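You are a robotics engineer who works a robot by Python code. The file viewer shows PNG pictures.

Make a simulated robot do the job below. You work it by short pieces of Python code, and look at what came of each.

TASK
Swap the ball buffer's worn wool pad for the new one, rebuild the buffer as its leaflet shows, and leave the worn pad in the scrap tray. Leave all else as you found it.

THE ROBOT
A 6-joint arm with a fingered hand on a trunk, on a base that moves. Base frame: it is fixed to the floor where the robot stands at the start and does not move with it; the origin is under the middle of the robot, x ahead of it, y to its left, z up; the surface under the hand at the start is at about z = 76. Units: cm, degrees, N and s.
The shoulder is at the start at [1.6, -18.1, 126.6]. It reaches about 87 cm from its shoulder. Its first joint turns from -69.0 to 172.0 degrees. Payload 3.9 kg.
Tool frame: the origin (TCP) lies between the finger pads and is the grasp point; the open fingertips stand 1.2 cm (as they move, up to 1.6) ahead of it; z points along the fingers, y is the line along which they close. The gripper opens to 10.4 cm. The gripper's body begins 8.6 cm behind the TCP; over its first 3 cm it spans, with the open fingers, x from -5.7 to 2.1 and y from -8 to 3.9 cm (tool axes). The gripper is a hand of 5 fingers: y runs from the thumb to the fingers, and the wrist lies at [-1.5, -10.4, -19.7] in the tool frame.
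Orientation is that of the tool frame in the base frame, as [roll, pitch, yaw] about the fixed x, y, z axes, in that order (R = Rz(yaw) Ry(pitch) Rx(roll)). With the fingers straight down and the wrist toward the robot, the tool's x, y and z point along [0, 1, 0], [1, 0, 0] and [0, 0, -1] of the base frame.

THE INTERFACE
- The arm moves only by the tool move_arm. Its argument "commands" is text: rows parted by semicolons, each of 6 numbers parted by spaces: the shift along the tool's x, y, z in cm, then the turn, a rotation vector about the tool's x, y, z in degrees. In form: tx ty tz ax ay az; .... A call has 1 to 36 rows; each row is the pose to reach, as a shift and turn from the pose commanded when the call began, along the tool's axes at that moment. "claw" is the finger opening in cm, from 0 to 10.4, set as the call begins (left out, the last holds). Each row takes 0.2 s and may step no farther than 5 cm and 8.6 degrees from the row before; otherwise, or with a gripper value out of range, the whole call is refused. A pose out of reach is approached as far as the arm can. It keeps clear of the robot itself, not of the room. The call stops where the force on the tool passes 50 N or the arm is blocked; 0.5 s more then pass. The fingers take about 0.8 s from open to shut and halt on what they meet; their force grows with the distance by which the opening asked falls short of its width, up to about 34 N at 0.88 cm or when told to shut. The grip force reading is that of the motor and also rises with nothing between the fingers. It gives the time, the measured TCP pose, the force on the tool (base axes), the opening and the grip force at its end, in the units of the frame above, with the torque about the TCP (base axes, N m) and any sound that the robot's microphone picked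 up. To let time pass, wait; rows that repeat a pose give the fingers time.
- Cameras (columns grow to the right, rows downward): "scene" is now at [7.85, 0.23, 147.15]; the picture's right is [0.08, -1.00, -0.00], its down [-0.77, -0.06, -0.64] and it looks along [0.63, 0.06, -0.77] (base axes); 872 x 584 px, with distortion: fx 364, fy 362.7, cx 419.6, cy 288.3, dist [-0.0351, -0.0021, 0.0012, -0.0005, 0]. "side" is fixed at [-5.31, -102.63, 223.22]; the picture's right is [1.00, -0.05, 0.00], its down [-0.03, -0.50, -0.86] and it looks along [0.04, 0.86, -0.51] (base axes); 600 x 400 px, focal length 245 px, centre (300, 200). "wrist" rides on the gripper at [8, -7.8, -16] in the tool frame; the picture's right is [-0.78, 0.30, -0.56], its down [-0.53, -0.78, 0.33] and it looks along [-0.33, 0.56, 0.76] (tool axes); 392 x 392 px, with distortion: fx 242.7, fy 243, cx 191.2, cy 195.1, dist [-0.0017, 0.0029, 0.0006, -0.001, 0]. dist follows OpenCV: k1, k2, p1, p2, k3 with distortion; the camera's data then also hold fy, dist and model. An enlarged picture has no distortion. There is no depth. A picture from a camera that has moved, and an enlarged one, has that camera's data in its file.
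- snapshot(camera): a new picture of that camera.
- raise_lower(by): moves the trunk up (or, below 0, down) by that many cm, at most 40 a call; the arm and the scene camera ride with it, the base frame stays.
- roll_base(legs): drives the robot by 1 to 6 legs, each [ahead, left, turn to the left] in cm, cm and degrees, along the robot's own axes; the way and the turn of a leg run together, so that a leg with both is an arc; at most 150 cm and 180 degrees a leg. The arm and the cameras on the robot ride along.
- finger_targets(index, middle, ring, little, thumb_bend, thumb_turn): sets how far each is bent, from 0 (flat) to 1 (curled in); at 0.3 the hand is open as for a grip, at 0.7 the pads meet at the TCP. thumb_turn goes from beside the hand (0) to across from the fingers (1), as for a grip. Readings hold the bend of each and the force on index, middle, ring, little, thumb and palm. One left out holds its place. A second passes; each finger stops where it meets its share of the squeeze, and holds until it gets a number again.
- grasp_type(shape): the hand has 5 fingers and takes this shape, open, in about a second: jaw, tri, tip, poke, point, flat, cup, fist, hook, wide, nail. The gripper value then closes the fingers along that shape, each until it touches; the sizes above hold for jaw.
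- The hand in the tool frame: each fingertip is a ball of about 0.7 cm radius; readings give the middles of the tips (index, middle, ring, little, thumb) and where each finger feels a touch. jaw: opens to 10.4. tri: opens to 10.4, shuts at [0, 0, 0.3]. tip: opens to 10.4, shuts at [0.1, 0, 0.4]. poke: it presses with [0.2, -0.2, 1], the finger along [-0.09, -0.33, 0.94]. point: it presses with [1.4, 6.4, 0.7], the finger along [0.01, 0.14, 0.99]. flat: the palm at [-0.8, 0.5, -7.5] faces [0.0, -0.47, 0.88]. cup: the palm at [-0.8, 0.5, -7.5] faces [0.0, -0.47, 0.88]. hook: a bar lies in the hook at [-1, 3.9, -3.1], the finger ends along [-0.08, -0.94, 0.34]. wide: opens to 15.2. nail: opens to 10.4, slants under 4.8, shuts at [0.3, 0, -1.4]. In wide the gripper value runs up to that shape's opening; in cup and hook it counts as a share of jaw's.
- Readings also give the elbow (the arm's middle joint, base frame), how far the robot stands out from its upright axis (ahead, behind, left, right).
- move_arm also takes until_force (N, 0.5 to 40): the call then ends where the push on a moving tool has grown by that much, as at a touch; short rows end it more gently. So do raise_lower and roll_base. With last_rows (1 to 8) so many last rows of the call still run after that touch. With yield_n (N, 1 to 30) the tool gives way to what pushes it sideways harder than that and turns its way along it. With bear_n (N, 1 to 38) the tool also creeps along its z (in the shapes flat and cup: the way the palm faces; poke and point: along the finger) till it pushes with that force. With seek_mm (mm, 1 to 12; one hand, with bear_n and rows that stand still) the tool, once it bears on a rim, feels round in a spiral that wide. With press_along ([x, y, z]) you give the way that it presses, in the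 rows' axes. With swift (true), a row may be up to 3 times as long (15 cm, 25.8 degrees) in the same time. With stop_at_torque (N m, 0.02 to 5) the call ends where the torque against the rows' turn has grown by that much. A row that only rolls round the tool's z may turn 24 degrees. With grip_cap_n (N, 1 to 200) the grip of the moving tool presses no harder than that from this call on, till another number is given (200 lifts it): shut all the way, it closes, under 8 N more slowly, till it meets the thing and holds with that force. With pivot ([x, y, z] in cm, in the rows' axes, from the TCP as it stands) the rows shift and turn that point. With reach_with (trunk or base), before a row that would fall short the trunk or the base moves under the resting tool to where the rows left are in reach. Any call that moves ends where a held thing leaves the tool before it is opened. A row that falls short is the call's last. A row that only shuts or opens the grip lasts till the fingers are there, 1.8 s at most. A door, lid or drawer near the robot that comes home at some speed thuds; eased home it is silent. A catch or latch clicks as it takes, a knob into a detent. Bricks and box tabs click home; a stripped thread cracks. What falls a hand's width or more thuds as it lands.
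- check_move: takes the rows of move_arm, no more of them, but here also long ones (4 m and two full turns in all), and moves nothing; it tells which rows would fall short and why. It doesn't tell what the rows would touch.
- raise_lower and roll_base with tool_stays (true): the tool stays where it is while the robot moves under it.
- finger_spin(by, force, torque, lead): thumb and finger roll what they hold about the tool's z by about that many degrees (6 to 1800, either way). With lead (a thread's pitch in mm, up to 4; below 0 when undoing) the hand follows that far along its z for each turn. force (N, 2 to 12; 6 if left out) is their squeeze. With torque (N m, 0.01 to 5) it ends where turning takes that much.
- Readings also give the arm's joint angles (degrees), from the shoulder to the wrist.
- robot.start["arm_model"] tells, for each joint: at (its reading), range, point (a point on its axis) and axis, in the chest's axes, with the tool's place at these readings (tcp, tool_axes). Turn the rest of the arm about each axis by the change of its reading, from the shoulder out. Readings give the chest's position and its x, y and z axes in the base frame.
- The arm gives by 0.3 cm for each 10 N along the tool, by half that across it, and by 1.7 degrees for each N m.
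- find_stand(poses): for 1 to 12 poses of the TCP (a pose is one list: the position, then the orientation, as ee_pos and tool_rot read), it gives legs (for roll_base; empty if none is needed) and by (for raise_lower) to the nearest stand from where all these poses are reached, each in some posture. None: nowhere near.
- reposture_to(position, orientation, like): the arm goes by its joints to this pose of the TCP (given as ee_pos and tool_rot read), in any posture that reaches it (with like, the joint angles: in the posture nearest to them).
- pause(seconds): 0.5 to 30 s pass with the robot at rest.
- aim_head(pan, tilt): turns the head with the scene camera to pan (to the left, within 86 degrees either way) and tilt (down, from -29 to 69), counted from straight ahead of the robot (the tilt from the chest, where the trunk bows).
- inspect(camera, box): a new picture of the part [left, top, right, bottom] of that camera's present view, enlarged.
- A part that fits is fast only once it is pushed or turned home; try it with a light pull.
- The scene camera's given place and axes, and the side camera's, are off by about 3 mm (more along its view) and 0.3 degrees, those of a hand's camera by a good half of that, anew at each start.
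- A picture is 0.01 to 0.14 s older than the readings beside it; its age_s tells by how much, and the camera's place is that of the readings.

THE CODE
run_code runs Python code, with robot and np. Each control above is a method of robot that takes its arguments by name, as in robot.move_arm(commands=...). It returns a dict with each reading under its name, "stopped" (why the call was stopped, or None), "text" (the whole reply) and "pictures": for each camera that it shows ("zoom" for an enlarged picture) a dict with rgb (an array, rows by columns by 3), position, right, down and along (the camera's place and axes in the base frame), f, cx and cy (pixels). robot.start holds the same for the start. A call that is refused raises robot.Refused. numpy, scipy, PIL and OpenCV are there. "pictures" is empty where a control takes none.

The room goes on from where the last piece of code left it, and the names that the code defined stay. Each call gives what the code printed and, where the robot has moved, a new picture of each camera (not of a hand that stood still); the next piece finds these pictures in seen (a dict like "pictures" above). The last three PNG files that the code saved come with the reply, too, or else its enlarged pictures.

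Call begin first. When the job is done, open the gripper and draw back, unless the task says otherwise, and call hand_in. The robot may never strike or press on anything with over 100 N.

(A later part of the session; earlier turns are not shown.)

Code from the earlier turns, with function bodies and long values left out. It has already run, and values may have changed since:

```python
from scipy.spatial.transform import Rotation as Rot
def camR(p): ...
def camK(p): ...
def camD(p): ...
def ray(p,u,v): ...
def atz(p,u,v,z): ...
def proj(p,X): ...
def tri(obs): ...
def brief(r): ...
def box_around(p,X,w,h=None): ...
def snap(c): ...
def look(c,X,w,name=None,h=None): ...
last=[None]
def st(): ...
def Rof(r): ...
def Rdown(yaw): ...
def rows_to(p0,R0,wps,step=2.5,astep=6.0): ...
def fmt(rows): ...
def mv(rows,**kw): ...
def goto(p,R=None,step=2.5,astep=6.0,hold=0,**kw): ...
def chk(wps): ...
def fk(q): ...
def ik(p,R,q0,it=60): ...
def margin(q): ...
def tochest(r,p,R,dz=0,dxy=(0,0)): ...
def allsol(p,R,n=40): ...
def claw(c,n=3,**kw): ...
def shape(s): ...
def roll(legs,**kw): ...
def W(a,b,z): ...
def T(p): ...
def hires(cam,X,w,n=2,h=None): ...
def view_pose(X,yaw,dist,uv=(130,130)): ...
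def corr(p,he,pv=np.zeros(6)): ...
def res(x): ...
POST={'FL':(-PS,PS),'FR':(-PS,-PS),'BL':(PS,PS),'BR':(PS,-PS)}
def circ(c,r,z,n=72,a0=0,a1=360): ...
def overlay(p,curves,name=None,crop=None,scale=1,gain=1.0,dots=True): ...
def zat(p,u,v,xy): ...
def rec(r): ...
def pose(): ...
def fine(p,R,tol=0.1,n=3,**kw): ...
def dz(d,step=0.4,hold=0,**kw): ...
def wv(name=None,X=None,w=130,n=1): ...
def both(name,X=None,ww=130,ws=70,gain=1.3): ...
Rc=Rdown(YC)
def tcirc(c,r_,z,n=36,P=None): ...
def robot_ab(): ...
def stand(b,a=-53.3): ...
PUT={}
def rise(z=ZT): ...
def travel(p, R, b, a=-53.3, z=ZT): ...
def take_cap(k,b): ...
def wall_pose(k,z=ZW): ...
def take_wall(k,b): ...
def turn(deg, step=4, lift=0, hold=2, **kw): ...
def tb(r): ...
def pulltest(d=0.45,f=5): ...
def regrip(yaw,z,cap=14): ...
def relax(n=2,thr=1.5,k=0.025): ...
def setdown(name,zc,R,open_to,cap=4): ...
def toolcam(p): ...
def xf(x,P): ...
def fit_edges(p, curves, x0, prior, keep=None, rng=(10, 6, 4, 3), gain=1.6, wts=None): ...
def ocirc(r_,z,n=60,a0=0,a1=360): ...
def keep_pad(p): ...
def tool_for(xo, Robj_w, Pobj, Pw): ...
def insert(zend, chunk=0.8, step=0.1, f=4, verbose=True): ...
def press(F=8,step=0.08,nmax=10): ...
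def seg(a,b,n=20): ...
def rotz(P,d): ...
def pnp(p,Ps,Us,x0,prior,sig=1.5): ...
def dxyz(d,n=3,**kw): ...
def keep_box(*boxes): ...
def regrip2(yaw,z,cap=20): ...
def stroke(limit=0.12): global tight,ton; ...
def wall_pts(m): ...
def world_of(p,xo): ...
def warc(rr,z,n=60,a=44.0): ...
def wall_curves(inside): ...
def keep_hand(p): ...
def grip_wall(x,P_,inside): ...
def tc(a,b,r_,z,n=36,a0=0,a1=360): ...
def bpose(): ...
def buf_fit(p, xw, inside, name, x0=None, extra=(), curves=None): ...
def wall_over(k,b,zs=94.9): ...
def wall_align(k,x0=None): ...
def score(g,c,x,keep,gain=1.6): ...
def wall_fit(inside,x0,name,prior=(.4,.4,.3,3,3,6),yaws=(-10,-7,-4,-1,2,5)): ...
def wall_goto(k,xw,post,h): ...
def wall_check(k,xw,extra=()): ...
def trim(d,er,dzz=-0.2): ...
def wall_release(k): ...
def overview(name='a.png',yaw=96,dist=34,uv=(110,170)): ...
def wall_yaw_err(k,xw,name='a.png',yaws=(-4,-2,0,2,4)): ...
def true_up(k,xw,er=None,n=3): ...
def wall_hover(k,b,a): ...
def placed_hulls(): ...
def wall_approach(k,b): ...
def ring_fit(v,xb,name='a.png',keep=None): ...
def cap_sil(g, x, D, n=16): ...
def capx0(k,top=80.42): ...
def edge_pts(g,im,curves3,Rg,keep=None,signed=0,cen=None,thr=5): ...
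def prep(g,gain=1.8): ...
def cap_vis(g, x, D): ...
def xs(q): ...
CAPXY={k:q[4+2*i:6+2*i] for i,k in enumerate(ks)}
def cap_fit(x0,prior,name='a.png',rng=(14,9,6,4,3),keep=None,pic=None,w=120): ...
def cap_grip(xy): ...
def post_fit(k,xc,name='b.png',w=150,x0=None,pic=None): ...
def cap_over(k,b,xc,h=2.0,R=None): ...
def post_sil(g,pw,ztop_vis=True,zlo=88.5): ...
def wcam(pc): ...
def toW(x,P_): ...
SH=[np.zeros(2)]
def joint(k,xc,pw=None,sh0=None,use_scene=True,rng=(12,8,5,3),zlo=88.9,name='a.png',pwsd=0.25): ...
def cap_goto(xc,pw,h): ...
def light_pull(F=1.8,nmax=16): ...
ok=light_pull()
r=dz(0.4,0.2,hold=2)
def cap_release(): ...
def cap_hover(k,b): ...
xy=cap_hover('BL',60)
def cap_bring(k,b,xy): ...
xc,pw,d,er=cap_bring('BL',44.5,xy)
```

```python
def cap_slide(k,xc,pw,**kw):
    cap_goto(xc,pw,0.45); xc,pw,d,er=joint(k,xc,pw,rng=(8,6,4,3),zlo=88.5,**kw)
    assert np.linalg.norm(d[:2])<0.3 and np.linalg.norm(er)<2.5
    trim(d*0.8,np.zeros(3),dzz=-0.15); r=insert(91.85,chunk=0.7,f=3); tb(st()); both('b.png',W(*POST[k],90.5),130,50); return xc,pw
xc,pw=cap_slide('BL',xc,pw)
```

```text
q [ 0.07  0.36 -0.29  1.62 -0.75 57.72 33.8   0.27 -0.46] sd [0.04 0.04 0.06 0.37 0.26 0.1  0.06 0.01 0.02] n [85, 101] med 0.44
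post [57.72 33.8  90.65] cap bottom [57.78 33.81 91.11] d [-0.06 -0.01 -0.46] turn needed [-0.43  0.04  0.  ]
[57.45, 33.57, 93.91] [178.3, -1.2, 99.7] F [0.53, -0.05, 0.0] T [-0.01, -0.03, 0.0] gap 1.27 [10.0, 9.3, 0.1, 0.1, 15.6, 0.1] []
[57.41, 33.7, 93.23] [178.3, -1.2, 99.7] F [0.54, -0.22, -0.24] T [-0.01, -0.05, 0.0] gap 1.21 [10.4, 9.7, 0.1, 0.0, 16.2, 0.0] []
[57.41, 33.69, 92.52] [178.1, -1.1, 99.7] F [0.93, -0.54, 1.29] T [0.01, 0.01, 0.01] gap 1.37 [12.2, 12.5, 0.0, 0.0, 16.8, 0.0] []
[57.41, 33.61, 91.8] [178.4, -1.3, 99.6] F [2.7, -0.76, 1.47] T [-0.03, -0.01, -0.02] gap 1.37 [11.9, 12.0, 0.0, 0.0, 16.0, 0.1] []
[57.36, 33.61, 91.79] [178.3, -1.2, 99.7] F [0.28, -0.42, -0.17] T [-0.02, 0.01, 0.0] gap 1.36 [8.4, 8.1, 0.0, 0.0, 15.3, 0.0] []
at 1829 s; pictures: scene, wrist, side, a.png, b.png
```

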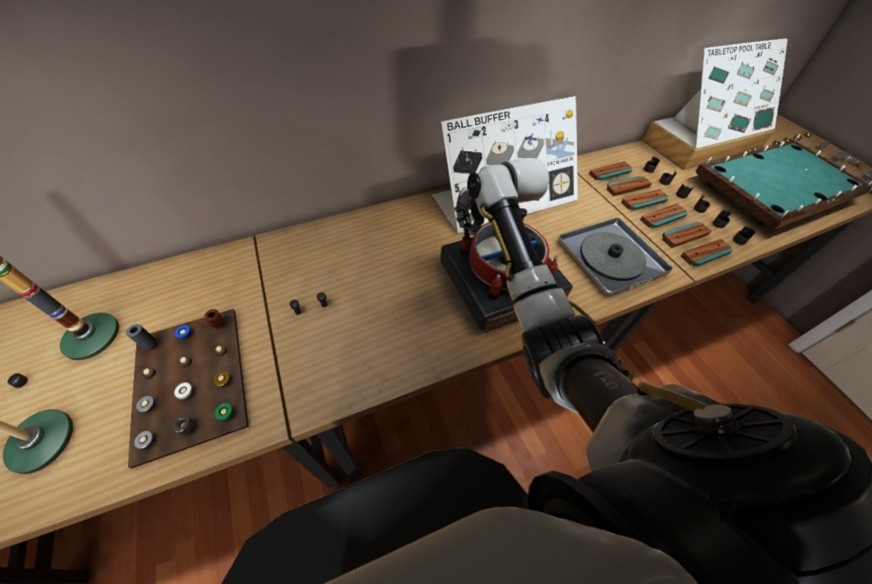

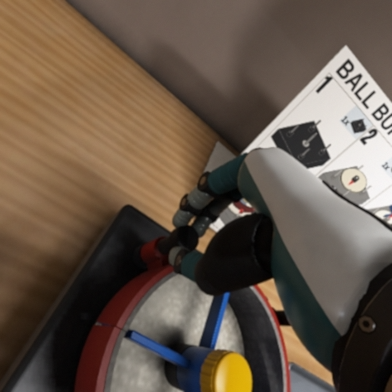

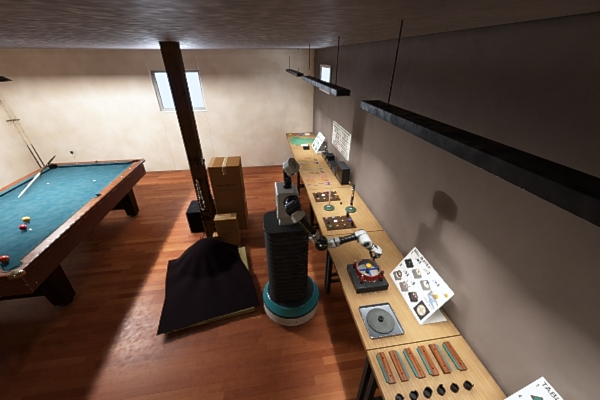

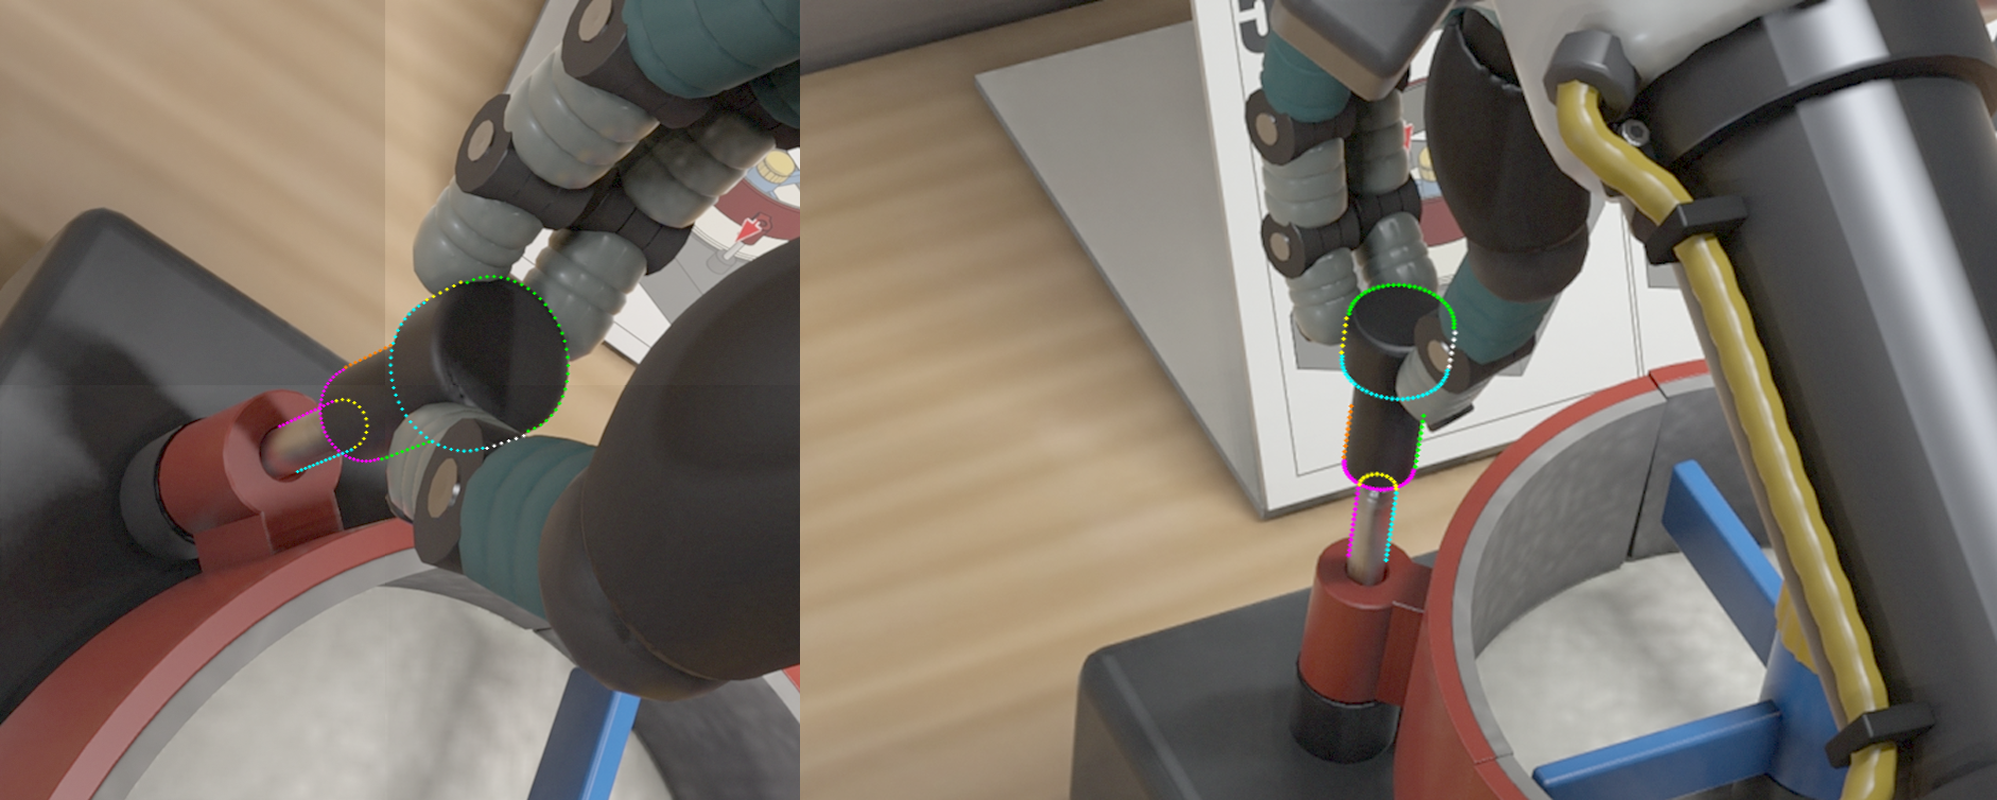

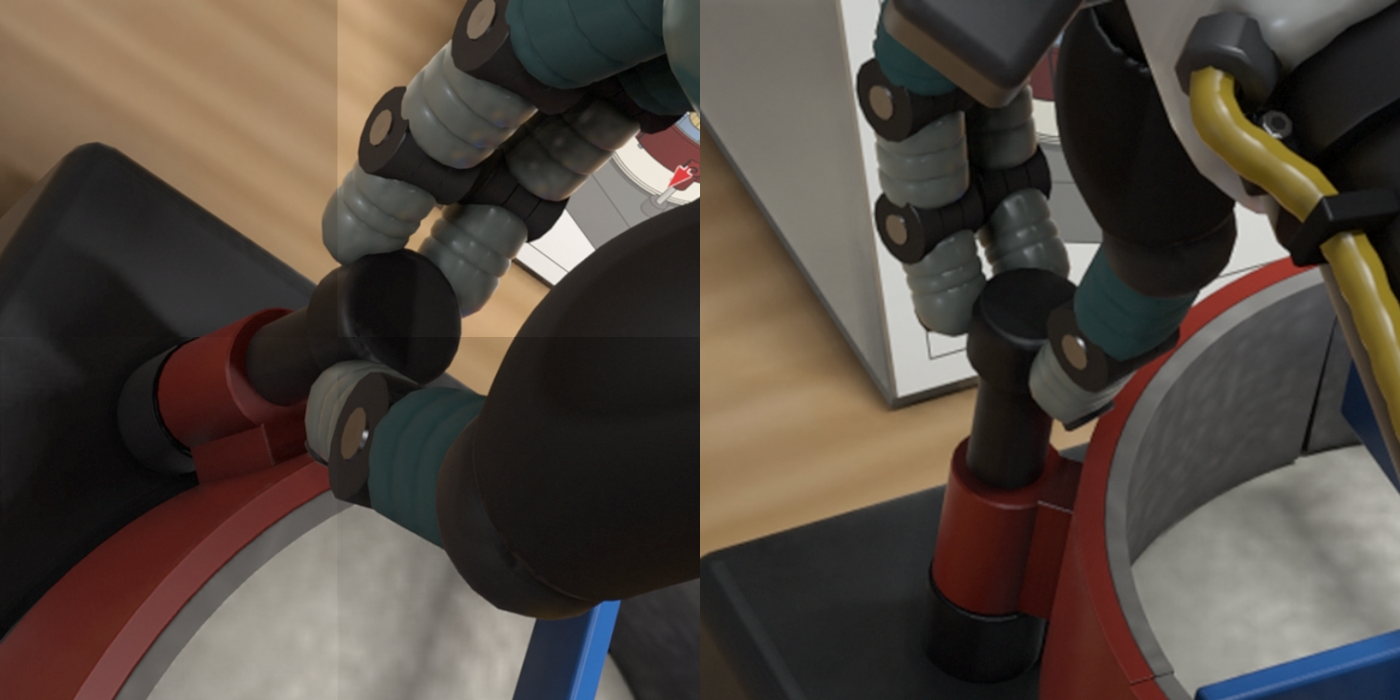

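```python
def press_snap(Fmax=14,nmax=20):
    heard=False
    for i in range(nmax):
        r=dz(-0.09,0.09,hold=3); tb(r); heard|='snap' in r['text']
        if (heard and r['mean force'][2]>10) or r['mean force'][2]>Fmax: break
    return heard
def light_pull(F=1.0,nmax=18):
    for i in range(nmax):
        f=last[0]['mean force'][2]; s=0.15 if f>4 else 0.05
        r=dz(s,s,hold=3); print(r['ee_pos'][2],r['mean force'],[l for l in r['text'].split('\n') if 'heard' in l])
        if r['mean force'][2]<-F: return True
    return False
h=press_snap(); print('snap',h)
if h: print('holds',light_pull()); tb(dz(-0.3,0.1,hold=3))
```

```text
[57.48, 33.61, 91.88] [178.3, -1.2, 99.7] F [-0.37, -0.56, 0.92] T [-0.04, 0.03, 0.0] gap 1.34 [9.4, 7.8, 0.0, 0.0, 15.9, 0.0] []
[57.49, 33.61, 91.88] [178.3, -1.2, 99.7] F [0.36, -0.82, 0.83] T [-0.01, 0.02, 0.03] gap 1.33 [9.4, 7.9, 0.0, 0.0, 16.0, 0.0] []
[57.47, 33.6, 91.86] [178.2, -1.2, 99.7] F [-0.15, -0.2, 2.19] T [0.0, -0.02, -0.01] gap 1.33 [9.8, 8.2, 0.1, 0.0, 16.0, 0.0] []
[57.46, 33.61, 91.85] [178.2, -1.1, 99.7] F [0.92, -0.67, 3.33] T [0.02, 0.04, -0.03] gap 1.33 [9.7, 8.7, 0.0, 0.0, 16.0, 0.0] []
[57.48, 33.6, 91.83] [178.1, -1.2, 99.7] F [0.24, -0.01, 5.5] T [0.03, 0.01, -0.02] gap 1.33 [10.1, 8.3, 0.0, 0.0, 16.6, 0.0] []
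[57.63, 33.75, 91.69] [178.1, -1.1, 99.7] F [-0.67, -0.22, 6.49] T [-0.01, 0.05, 0.01] gap 1.33 [11.1, 8.0, 0.0, 0.1, 17.2, 0.0] []
[57.62, 33.76, 91.68] [178.0, -1.2, 99.6] F [-0.53, -0.57, 7.81] T [0.02, 0.0, -0.01] gap 1.34 [11.2, 8.3, 0.0, 0.0, 17.4, 0.0] []
[57.63, 33.75, 91.67] [177.9, -1.0, 99.6] F [-0.35, -1.28, 9.33] T [0.0, 0.03, -0.01] gap 1.36 [11.4, 9.3, 0.0, 0.1, 17.9, 0.0] ['heard: snap']
[57.66, 33.74, 91.66] [177.9, -1.0, 99.6] F [-1.45, -0.49, 10.81] T [-0.03, 0.06, 0.0] gap 1.35 [11.6, 9.2, 0.0, 0.1, 19.5, 0.1] []
snap True
91.67 [-1.85, 0.48, 8.71] []
91.7 [-1.27, 0.18, 6.08] []
91.74 [-0.19, -0.64, 4.7] []
91.7 [1.14, -1.32, 2.68] []
91.71 [1.87, -1.75, 1.26] []
91.71 [1.03, -1.07, 0.63] []
91.72 [-0.37, -0.5, 0.18] []
91.74 [-1.23, -0.63, -1.45] []
holds True
[57.56, 33.57, 91.7] [178.2, -1.1, 99.6] F [0.66, -0.84, 2.73] T [-0.04, -0.02, 0.05] gap 1.3 [10.1, 8.7, 0.0, 0.0, 16.6, 0.0] []
at 1846 s; pictures: scene, wrist, side
```

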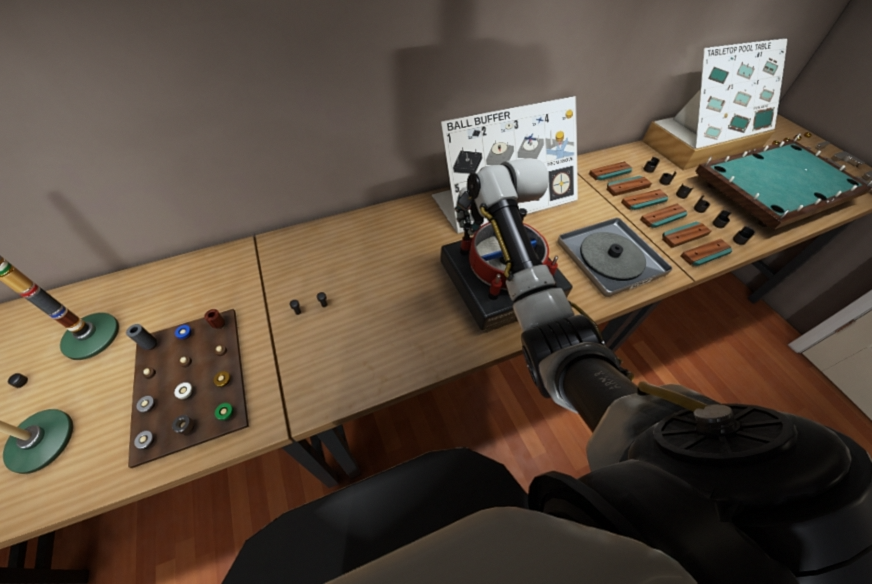

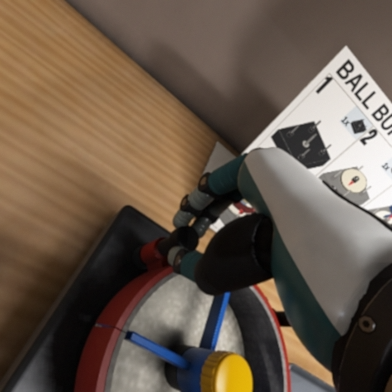

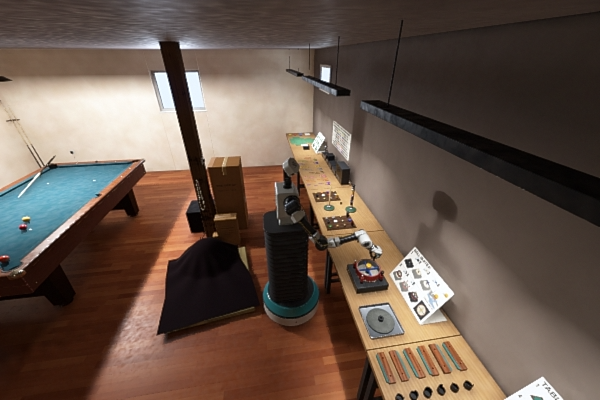

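```python
cap_release(); xy=cap_hover('FR',66)
```

```text
[57.37, 33.66, 91.51] [178.3, -1.2, 99.6] F [0.22, 0.01, 0.8] T [0.04, 0.01, 0.01] gap 3.86 [0.1, 0.1, 0.0, 0.0, 0.1, 0.0] []
cap [ 0.06  0.18  2.69 -0.04 -0.42  0.34] sd [0.01 0.01 0.02 0.18 0.15 0.01] n 85 med 0.47
top [56.36 70.26 80.32] expected [56.31 70.13 80.1 ]
at 1862 s; pictures: scene, wrist, side, a.png
```

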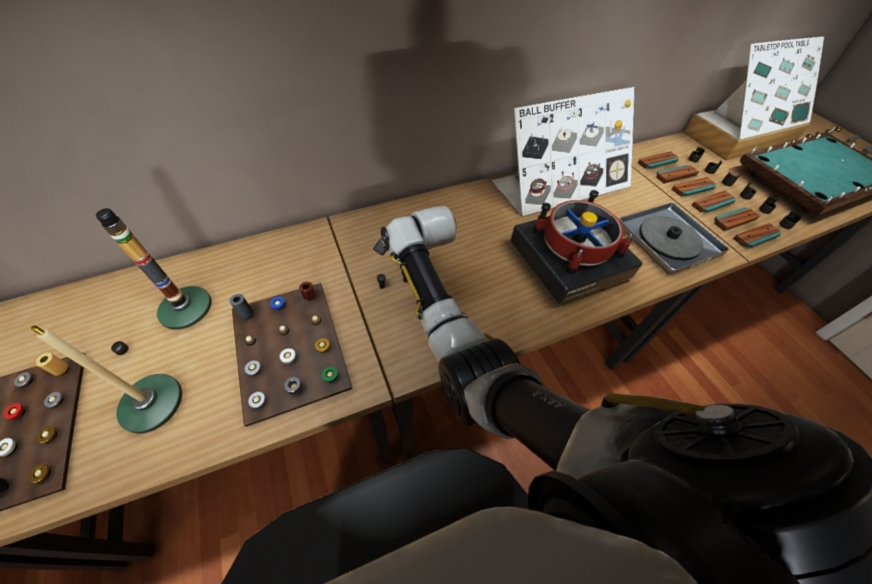

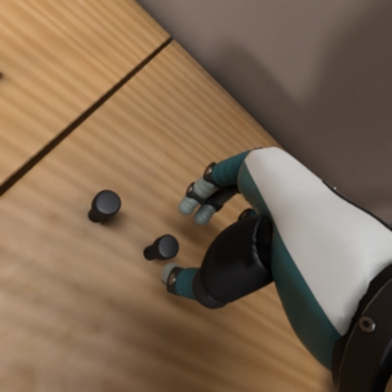

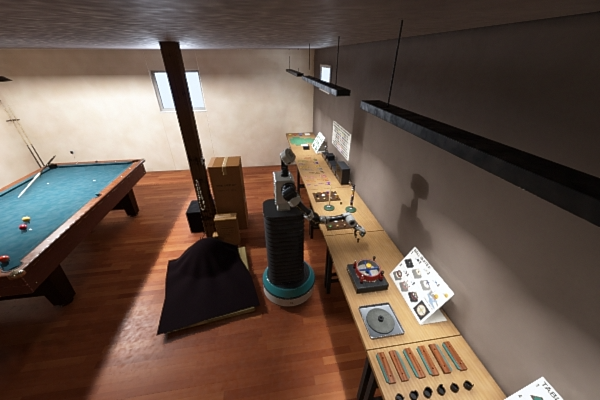

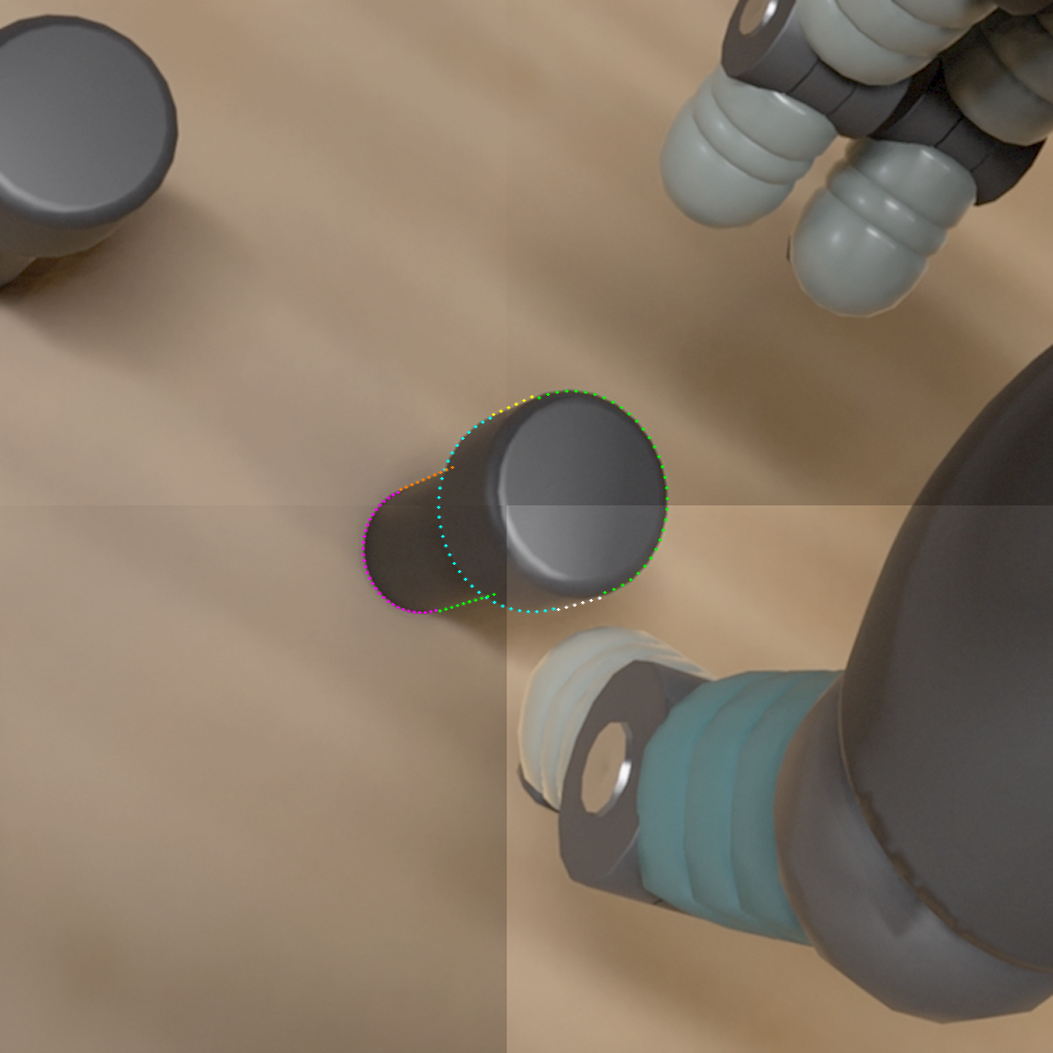

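```python
xc,pw,d,er=cap_bring('FR',30,xy)
```

```text
at [56.11 70.25 79.97] [56.19 70.23 80.07]
grip 1.35 [2.3, 3.9, 0.0, 0.1, 5.7, 0.0] [0.12, 0.1, 0.16] [[0.9, 1.27, 0.37], [-0.79, 1.27, 0.41], [-2.49, -0.76, -6.34], [-3.63, -0.72, -6.82], [-0.04, -1.65, 0.33]]
grip 1.45 [4.2, 7.4, 0.0, 0.0, 11.3, 0.0] [0.14, -0.02, 0.31] [[0.92, 1.08, 0.34], [-0.95, 1.26, 0.43], [-2.57, -0.45, -6.51], [-3.73, -0.52, -6.99], [0.0, -1.61, 0.32]] [[0.62, 0.85, 0.37], [-0.73, 0.88, 0.4], None, None, [0.0, -1.04, 0.32]]
[55.88, 70.18, 83.97] [-179.9, 0.3, 99.9] F [-0.07, -0.09, -0.25] T [0.02, -0.01, 0.0] gap 1.45 [4.2, 7.5, 0.0, 0.1, 11.4, 0.0] []
cap [-0.08  0.23 -0.23  0.95  1.81 -0.  ] sd [0.04 0.04 0.06 0.3  0.3  0.01] n 83 med 0.48
q [-0.1   0.16 -0.23 -0.24  0.45 44.56 17.71  0.2  -0.41] sd [0.03 0.04 0.06 0.29 0.26 0.01 0.01 0.01 0.01] n [114, 117] med 0.47
post [44.56 17.71 90.65] cap bottom [44.59 17.57 92.76] d [-0.03  0.14 -2.11] turn needed [1.2  1.02 0.  ]
at 1887 s; pictures: scene, wrist, side, b.png, a.png
```

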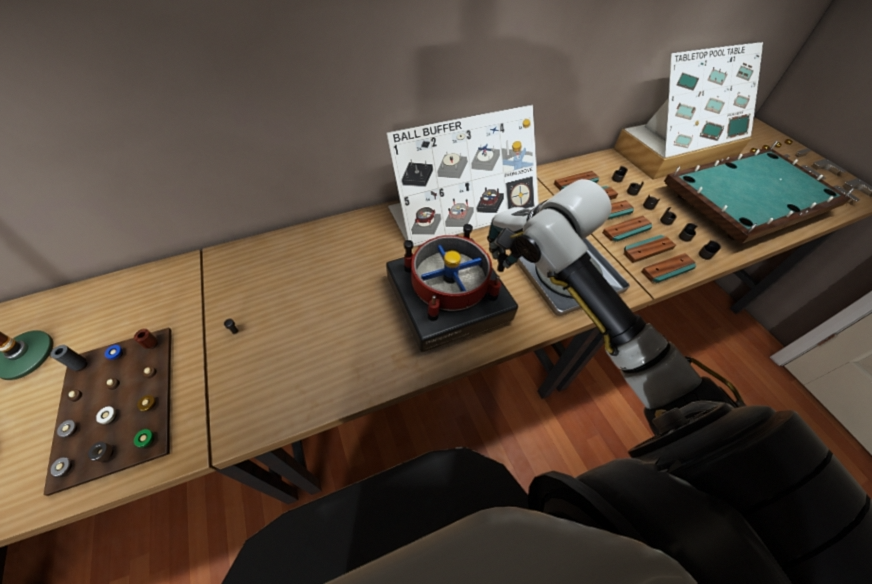

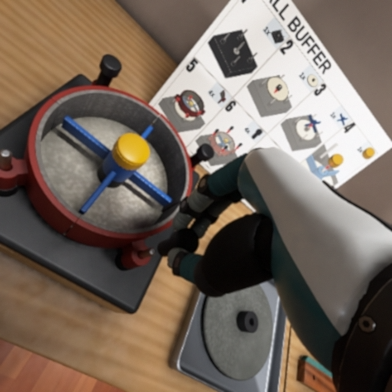

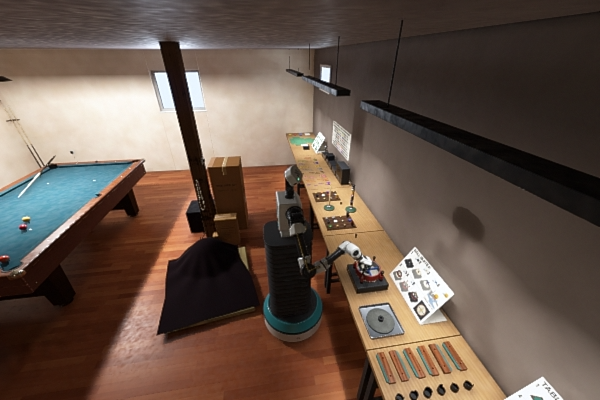

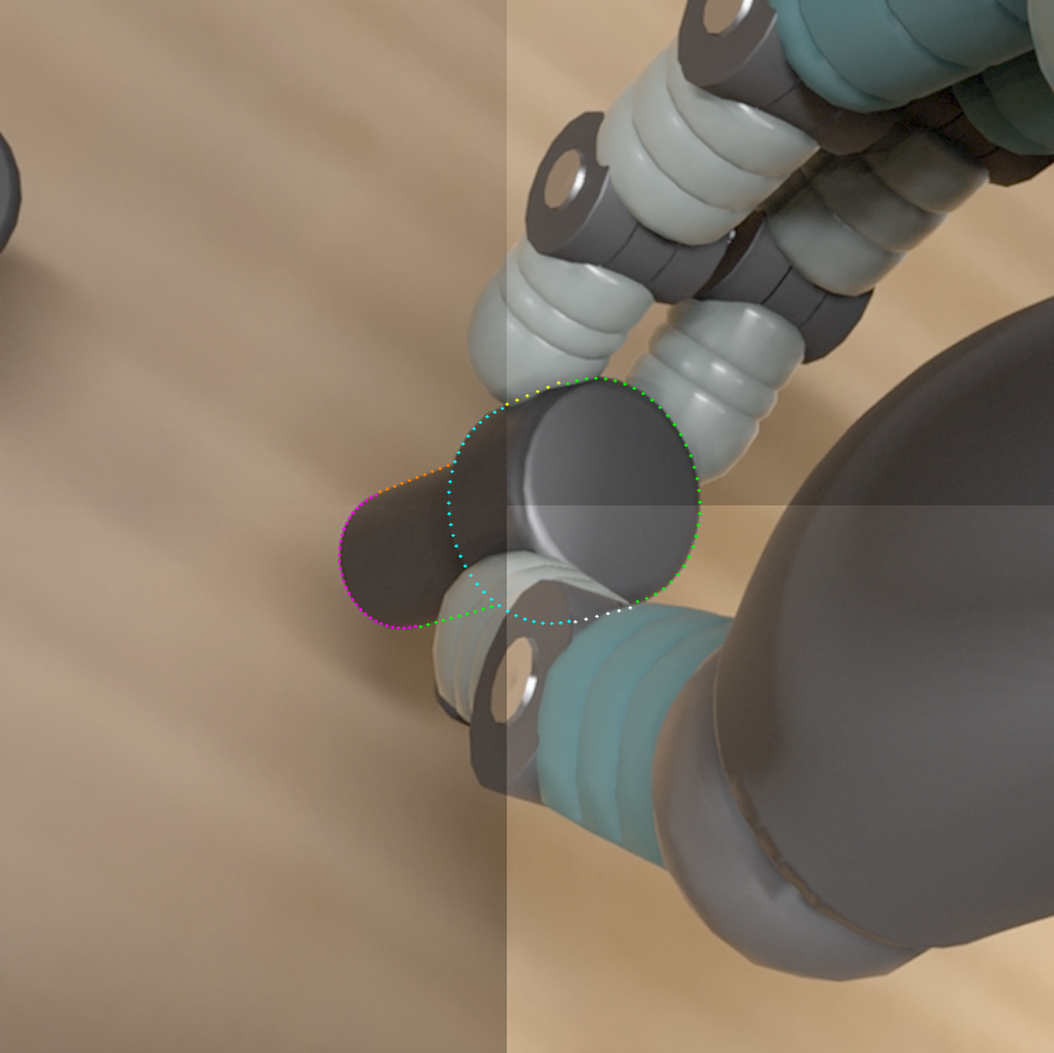

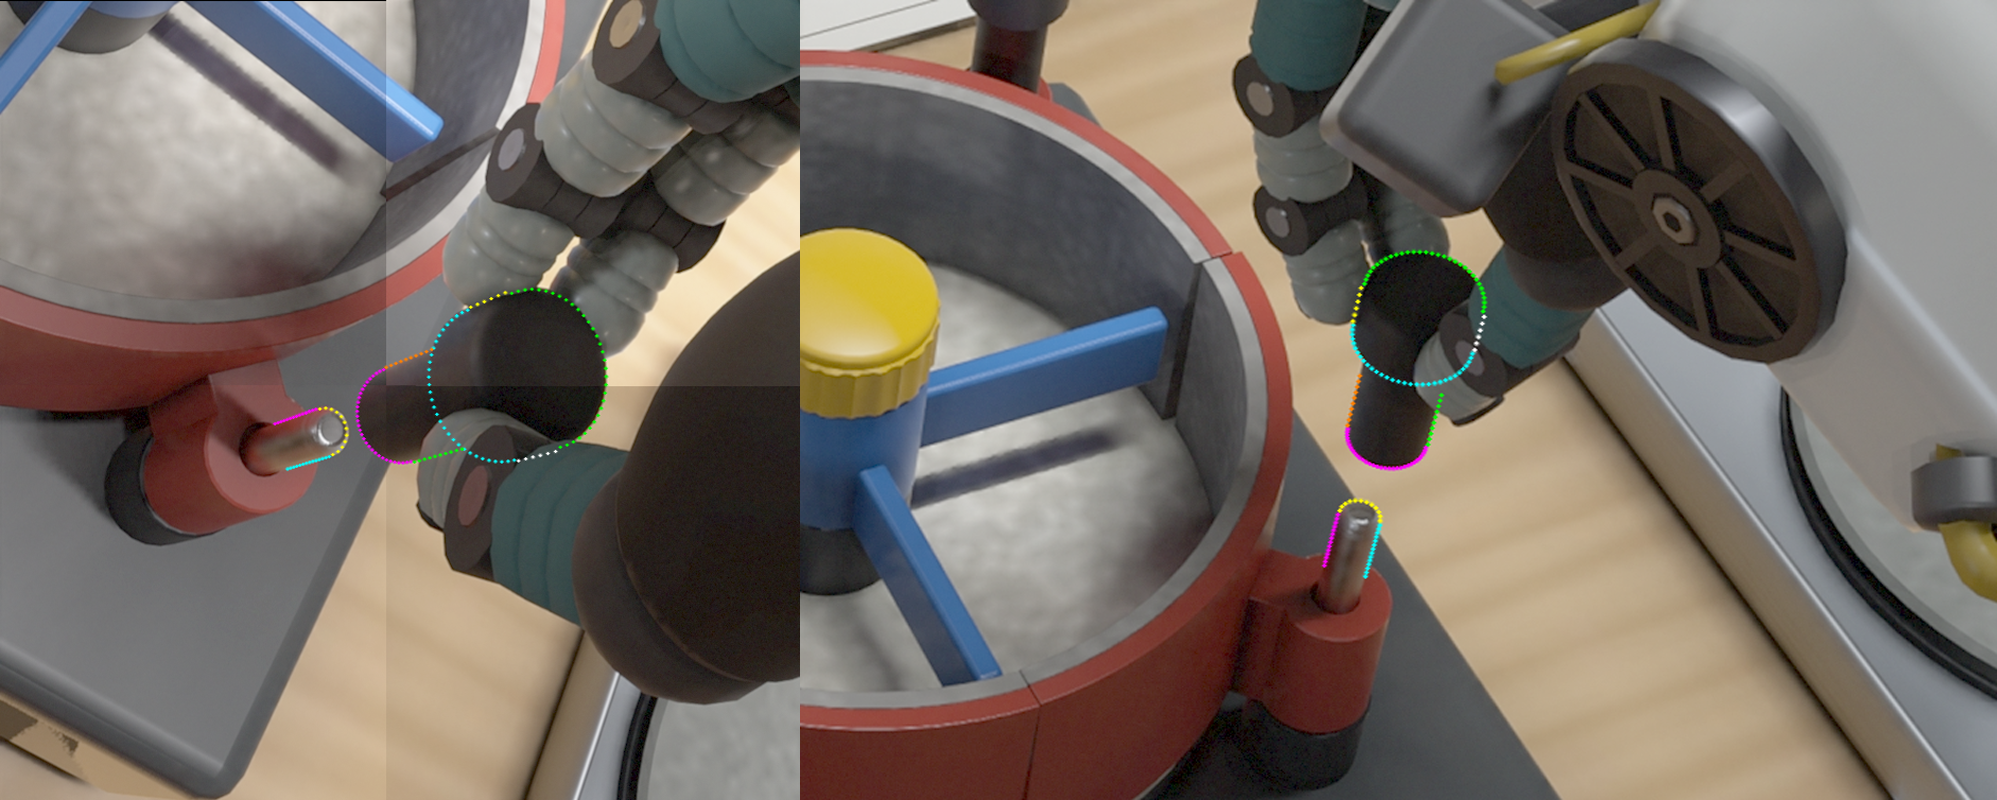

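```python
xc,pw=cap_slide('FR',xc,pw)
```

```text
q [-0.1   0.17 -0.22 -0.23  0.67 44.62 17.68  0.19 -0.39] sd [0.04 0.04 0.06 0.3  0.27 0.13 0.1  0.01 0.02] n [95, 101] med 0.44
post [44.62 17.68 90.65] cap bottom [44.69 17.52 90.86] d [-0.07  0.15 -0.21] turn needed [-0.15  0.02  0.  ]
[44.59, 17.64, 94.01] [-179.9, 0.5, 100.2] F [0.34, 0.18, 0.45] T [0.0, 0.0, -0.02] gap 1.24 [4.0, 7.2, 0.1, 0.0, 10.6, 0.1] []
[44.42, 17.67, 93.18] [-179.8, 0.5, 100.2] F [0.24, -0.33, 0.47] T [-0.02, 0.01, -0.02] gap 1.3 [5.5, 7.7, 0.0, 0.0, 11.2, 0.0] []
[44.57, 17.88, 92.41] [-179.8, 0.5, 100.2] F [0.64, -0.76, 0.33] T [-0.02, -0.06, 0.03] gap 1.3 [5.0, 8.4, 0.0, 0.0, 11.3, 0.1] []
[44.44, 17.73, 91.95] [-179.8, 0.5, 100.2] F [-0.13, -0.43, 0.26] T [0.0, -0.03, 0.03] gap 1.31 [5.4, 8.1, 0.0, 0.1, 11.9, 0.0] []
[44.46, 17.73, 91.72] [-179.8, 0.5, 100.2] F [0.25, -0.09, 0.64] T [-0.03, 0.0, -0.03] gap 1.31 [5.6, 8.4, 0.0, 0.0, 11.8, 0.0] []
[44.45, 17.73, 91.72] [-179.8, 0.5, 100.2] F [0.33, -0.78, 0.73] T [-0.01, 0.01, 0.02] gap 1.31 [5.5, 8.4, 0.0, 0.1, 11.9, 0.1] []
at 1901 s; pictures: scene, wrist, side, a.png, b.png
```

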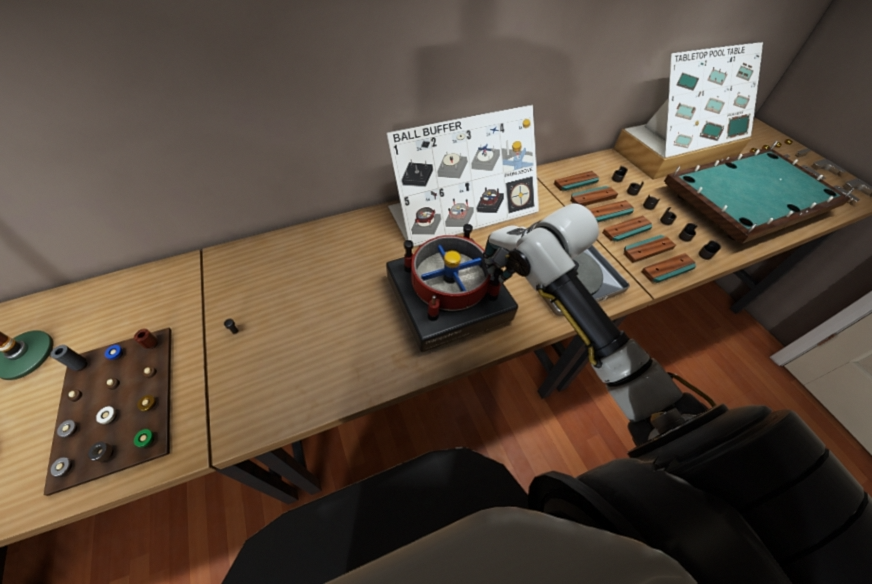

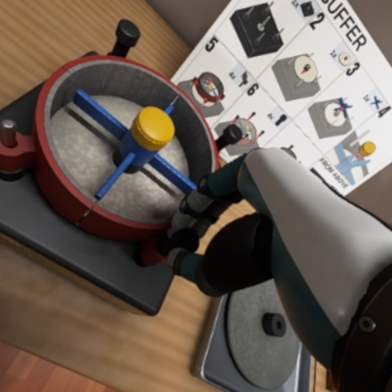

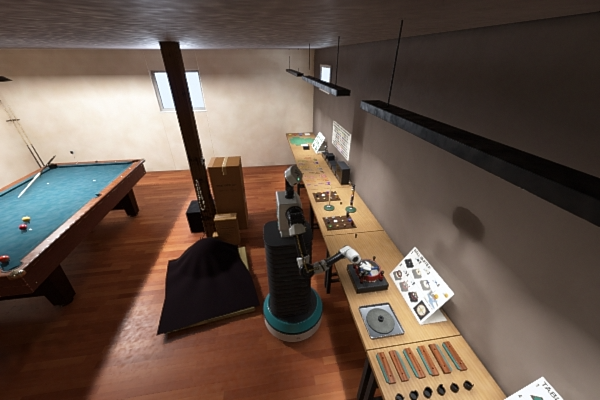

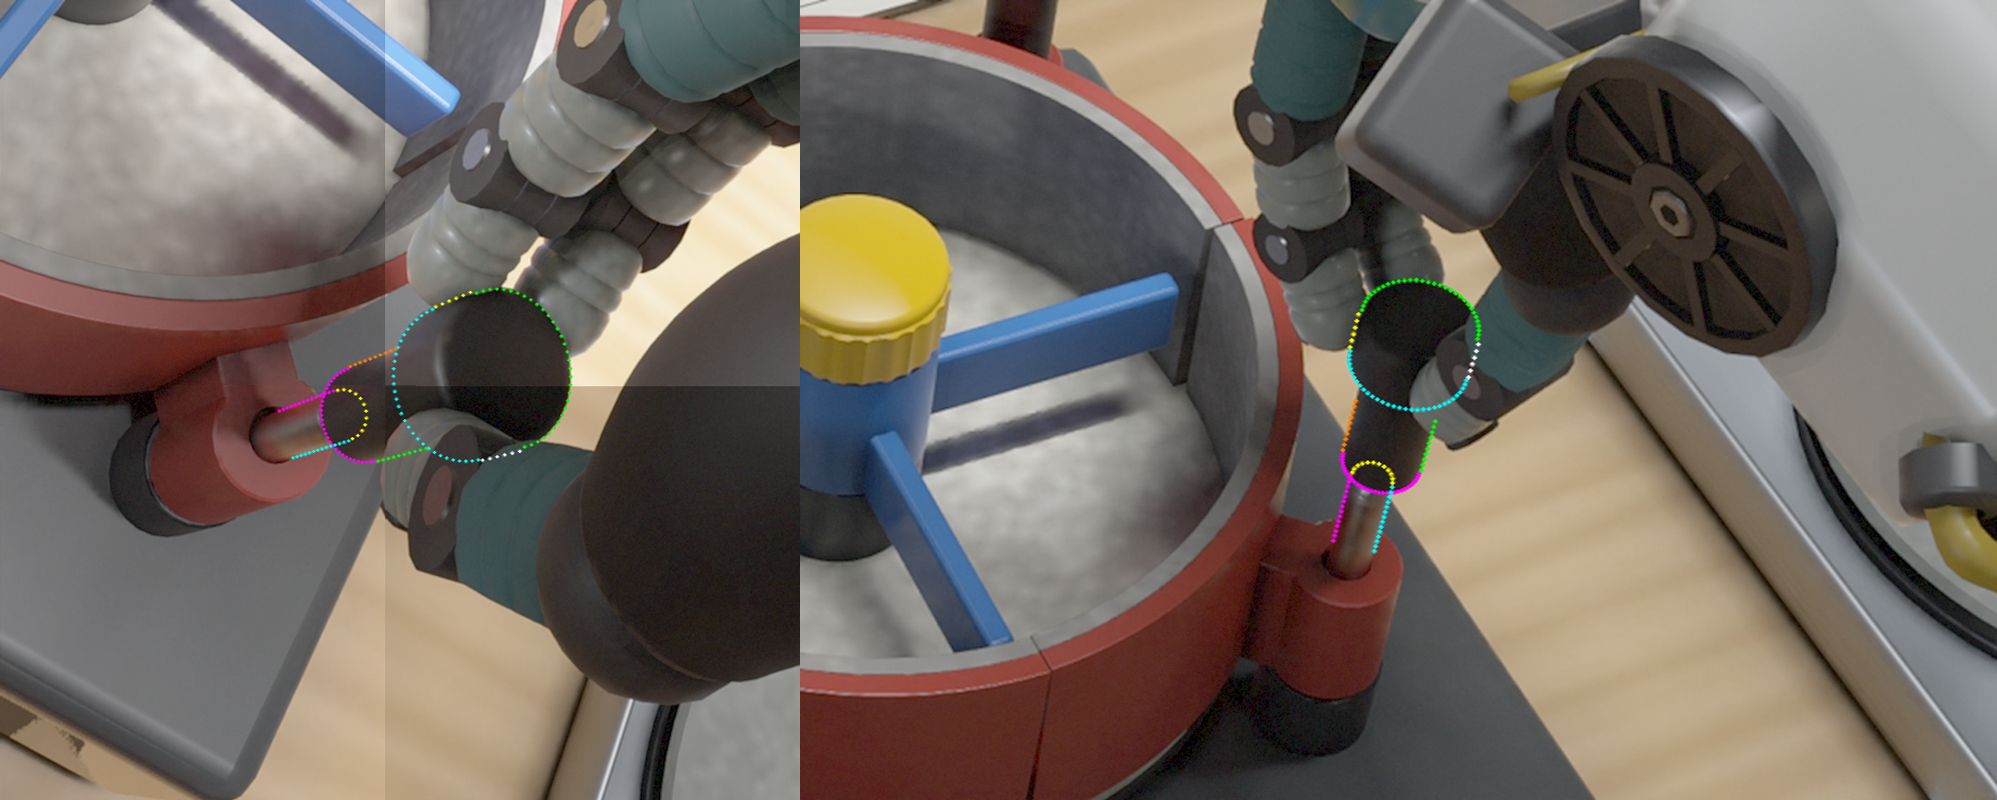

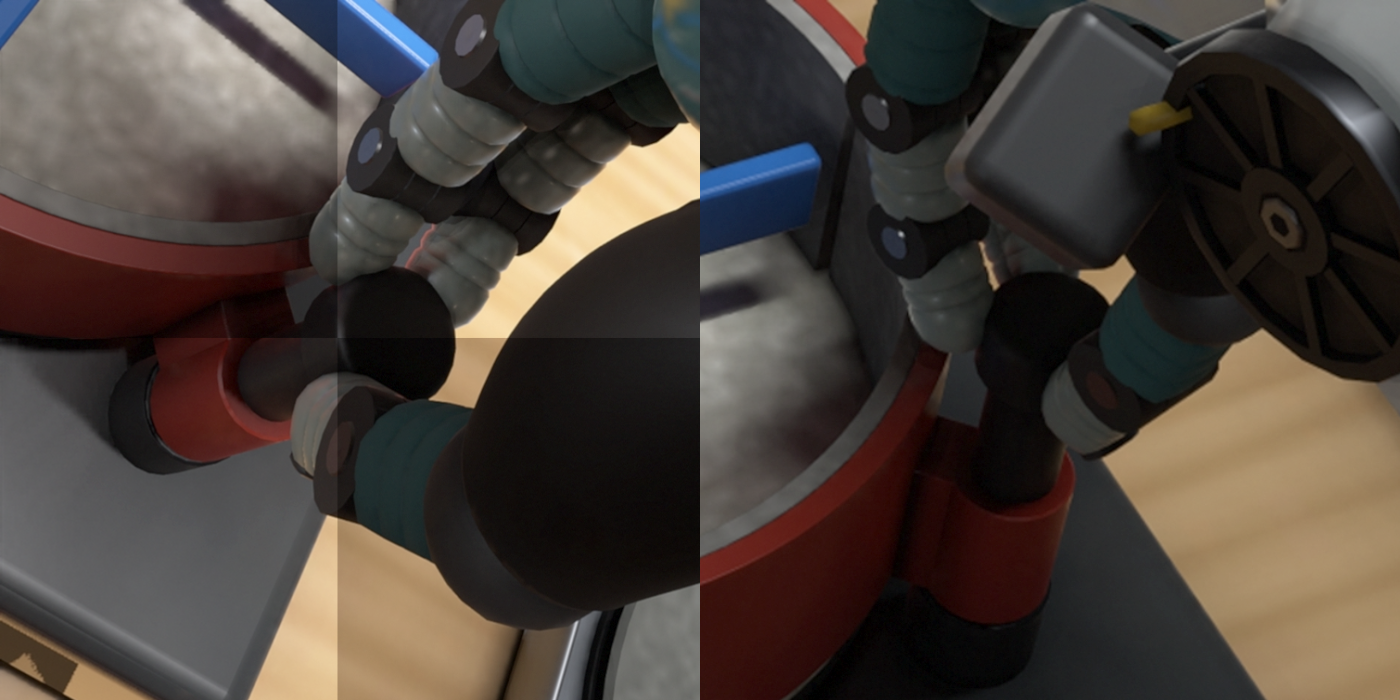

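```python
h=press_snap(); print('snap',h)
if h: print('holds',light_pull()); tb(dz(-0.3,0.1,hold=3))
```

```text
[44.45, 17.73, 91.72] [-179.8, 0.5, 100.2] F [0.25, -0.43, 1.16] T [0.01, 0.01, -0.02] gap 1.31 [5.6, 8.6, 0.1, 0.0, 11.8, 0.1] []
[44.44, 17.7, 91.69] [-179.9, 0.6, 100.2] F [0.49, -0.67, 2.59] T [-0.04, -0.03, 0.02] gap 1.26 [8.6, 13.2, 0.0, 0.0, 17.7, 0.0] []
[44.44, 17.7, 91.69] [-179.9, 0.6, 100.2] F [0.82, -1.12, 2.82] T [-0.02, -0.03, 0.0] gap 1.21 [8.9, 13.3, 0.0, 0.0, 17.7, 0.0] []
[44.43, 17.69, 91.67] [-180.0, 0.6, 100.2] F [0.49, -1.06, 4.3] T [0.02, -0.05, 0.03] gap 1.2 [9.1, 13.3, 0.1, 0.0, 17.9, 0.1] []
[44.46, 17.74, 91.72] [179.9, 0.7, 100.2] F [0.63, -1.65, 7.75] T [0.01, -0.01, 0.01] gap 1.21 [9.6, 13.2, 0.0, 0.0, 18.0, 0.1] []
[44.46, 17.73, 91.72] [179.9, 0.7, 100.2] F [0.45, -1.75, 8.21] T [0.01, -0.03, 0.01] gap 1.21 [9.7, 13.3, 0.0, 0.0, 18.0, 0.0] []
[44.46, 17.73, 91.71] [179.7, 0.7, 100.1] F [0.52, -1.8, 9.7] T [-0.02, -0.04, 0.0] gap 1.21 [10.0, 13.3, 0.0, 0.0, 18.4, 0.0] ['heard: snap']
[44.49, 17.72, 91.7] [179.8, 0.7, 100.1] F [-0.99, -1.16, 10.29] T [-0.01, -0.03, 0.01] gap 1.21 [9.8, 12.9, 0.0, 0.1, 19.1, 0.0] []
snap True
91.71 [-0.04, -1.18, 8.42] []
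91.74 [0.06, -1.6, 5.82] []
91.74 [0.09, -2.3, 5.12] []
91.82 [0.57, -2.59, 2.45] []
91.82 [0.99, -2.7, 1.98] []
91.82 [0.04, -2.11, 0.97] []
91.85 [-1.1, -1.15, -0.77] []
91.82 [0.5, -0.96, -0.93] []
91.82 [0.78, -1.06, -1.01] []
holds True
[44.52, 17.6, 91.7] [-180.0, 0.5, 100.1] F [-0.36, -1.98, 3.52] T [-0.03, -0.03, -0.03] gap 1.25 [6.9, 13.7, 0.0, 0.0, 17.9, 0.0] []
at 1918 s; pictures: scene, wrist, side
```

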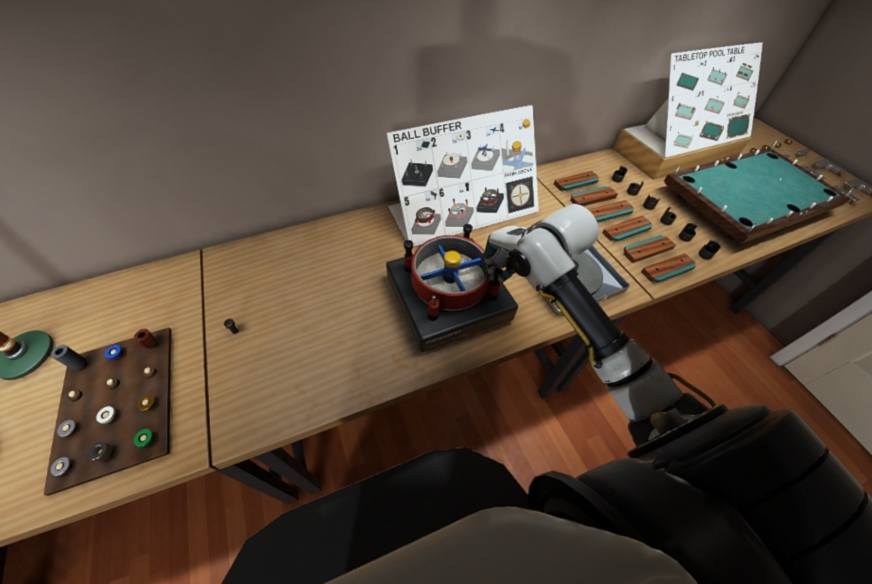

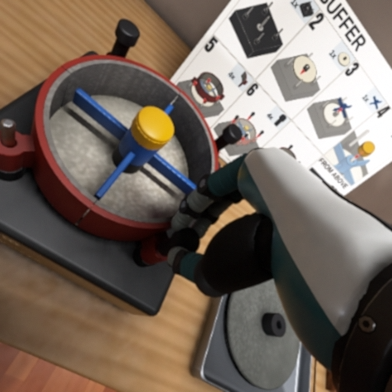

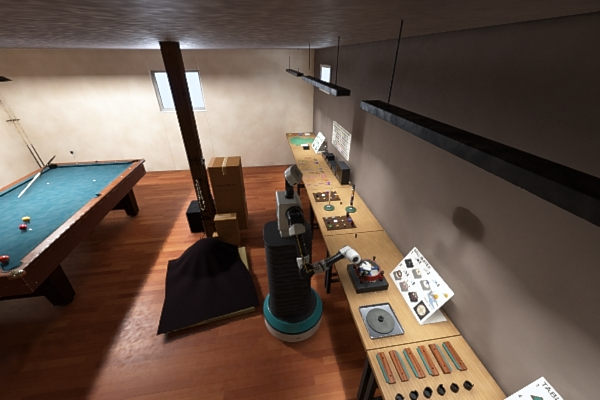

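```python
tb(dz(0.15,0.15,hold=3)); cap_release(); xy=cap_hover('FL',70)
```

```text
[44.53, 17.59, 91.72] [-179.9, 0.4, 100.1] F [-0.22, -0.64, 1.94] T [0.02, -0.05, -0.01] gap 1.24 [5.8, 11.7, 0.0, 0.1, 14.6, 0.1] []
[44.51, 17.62, 91.7] [-179.9, 0.5, 100.2] F [0.02, -0.03, 0.11] T [-0.01, -0.04, 0.02] gap 3.97 [0.0, 0.1, 0.1, 0.0, 0.0, 0.1] []
cap [ 0.31  0.08  2.77  0.08  0.04 -0.06] sd [0.01 0.01 0.02 0.14 0.17 0.01] n 90 med 0.47
top [55.99 76.63 80.32] expected [55.87 76.36 80.1 ]
at 1937 s; pictures: scene, wrist, side, a.png
```

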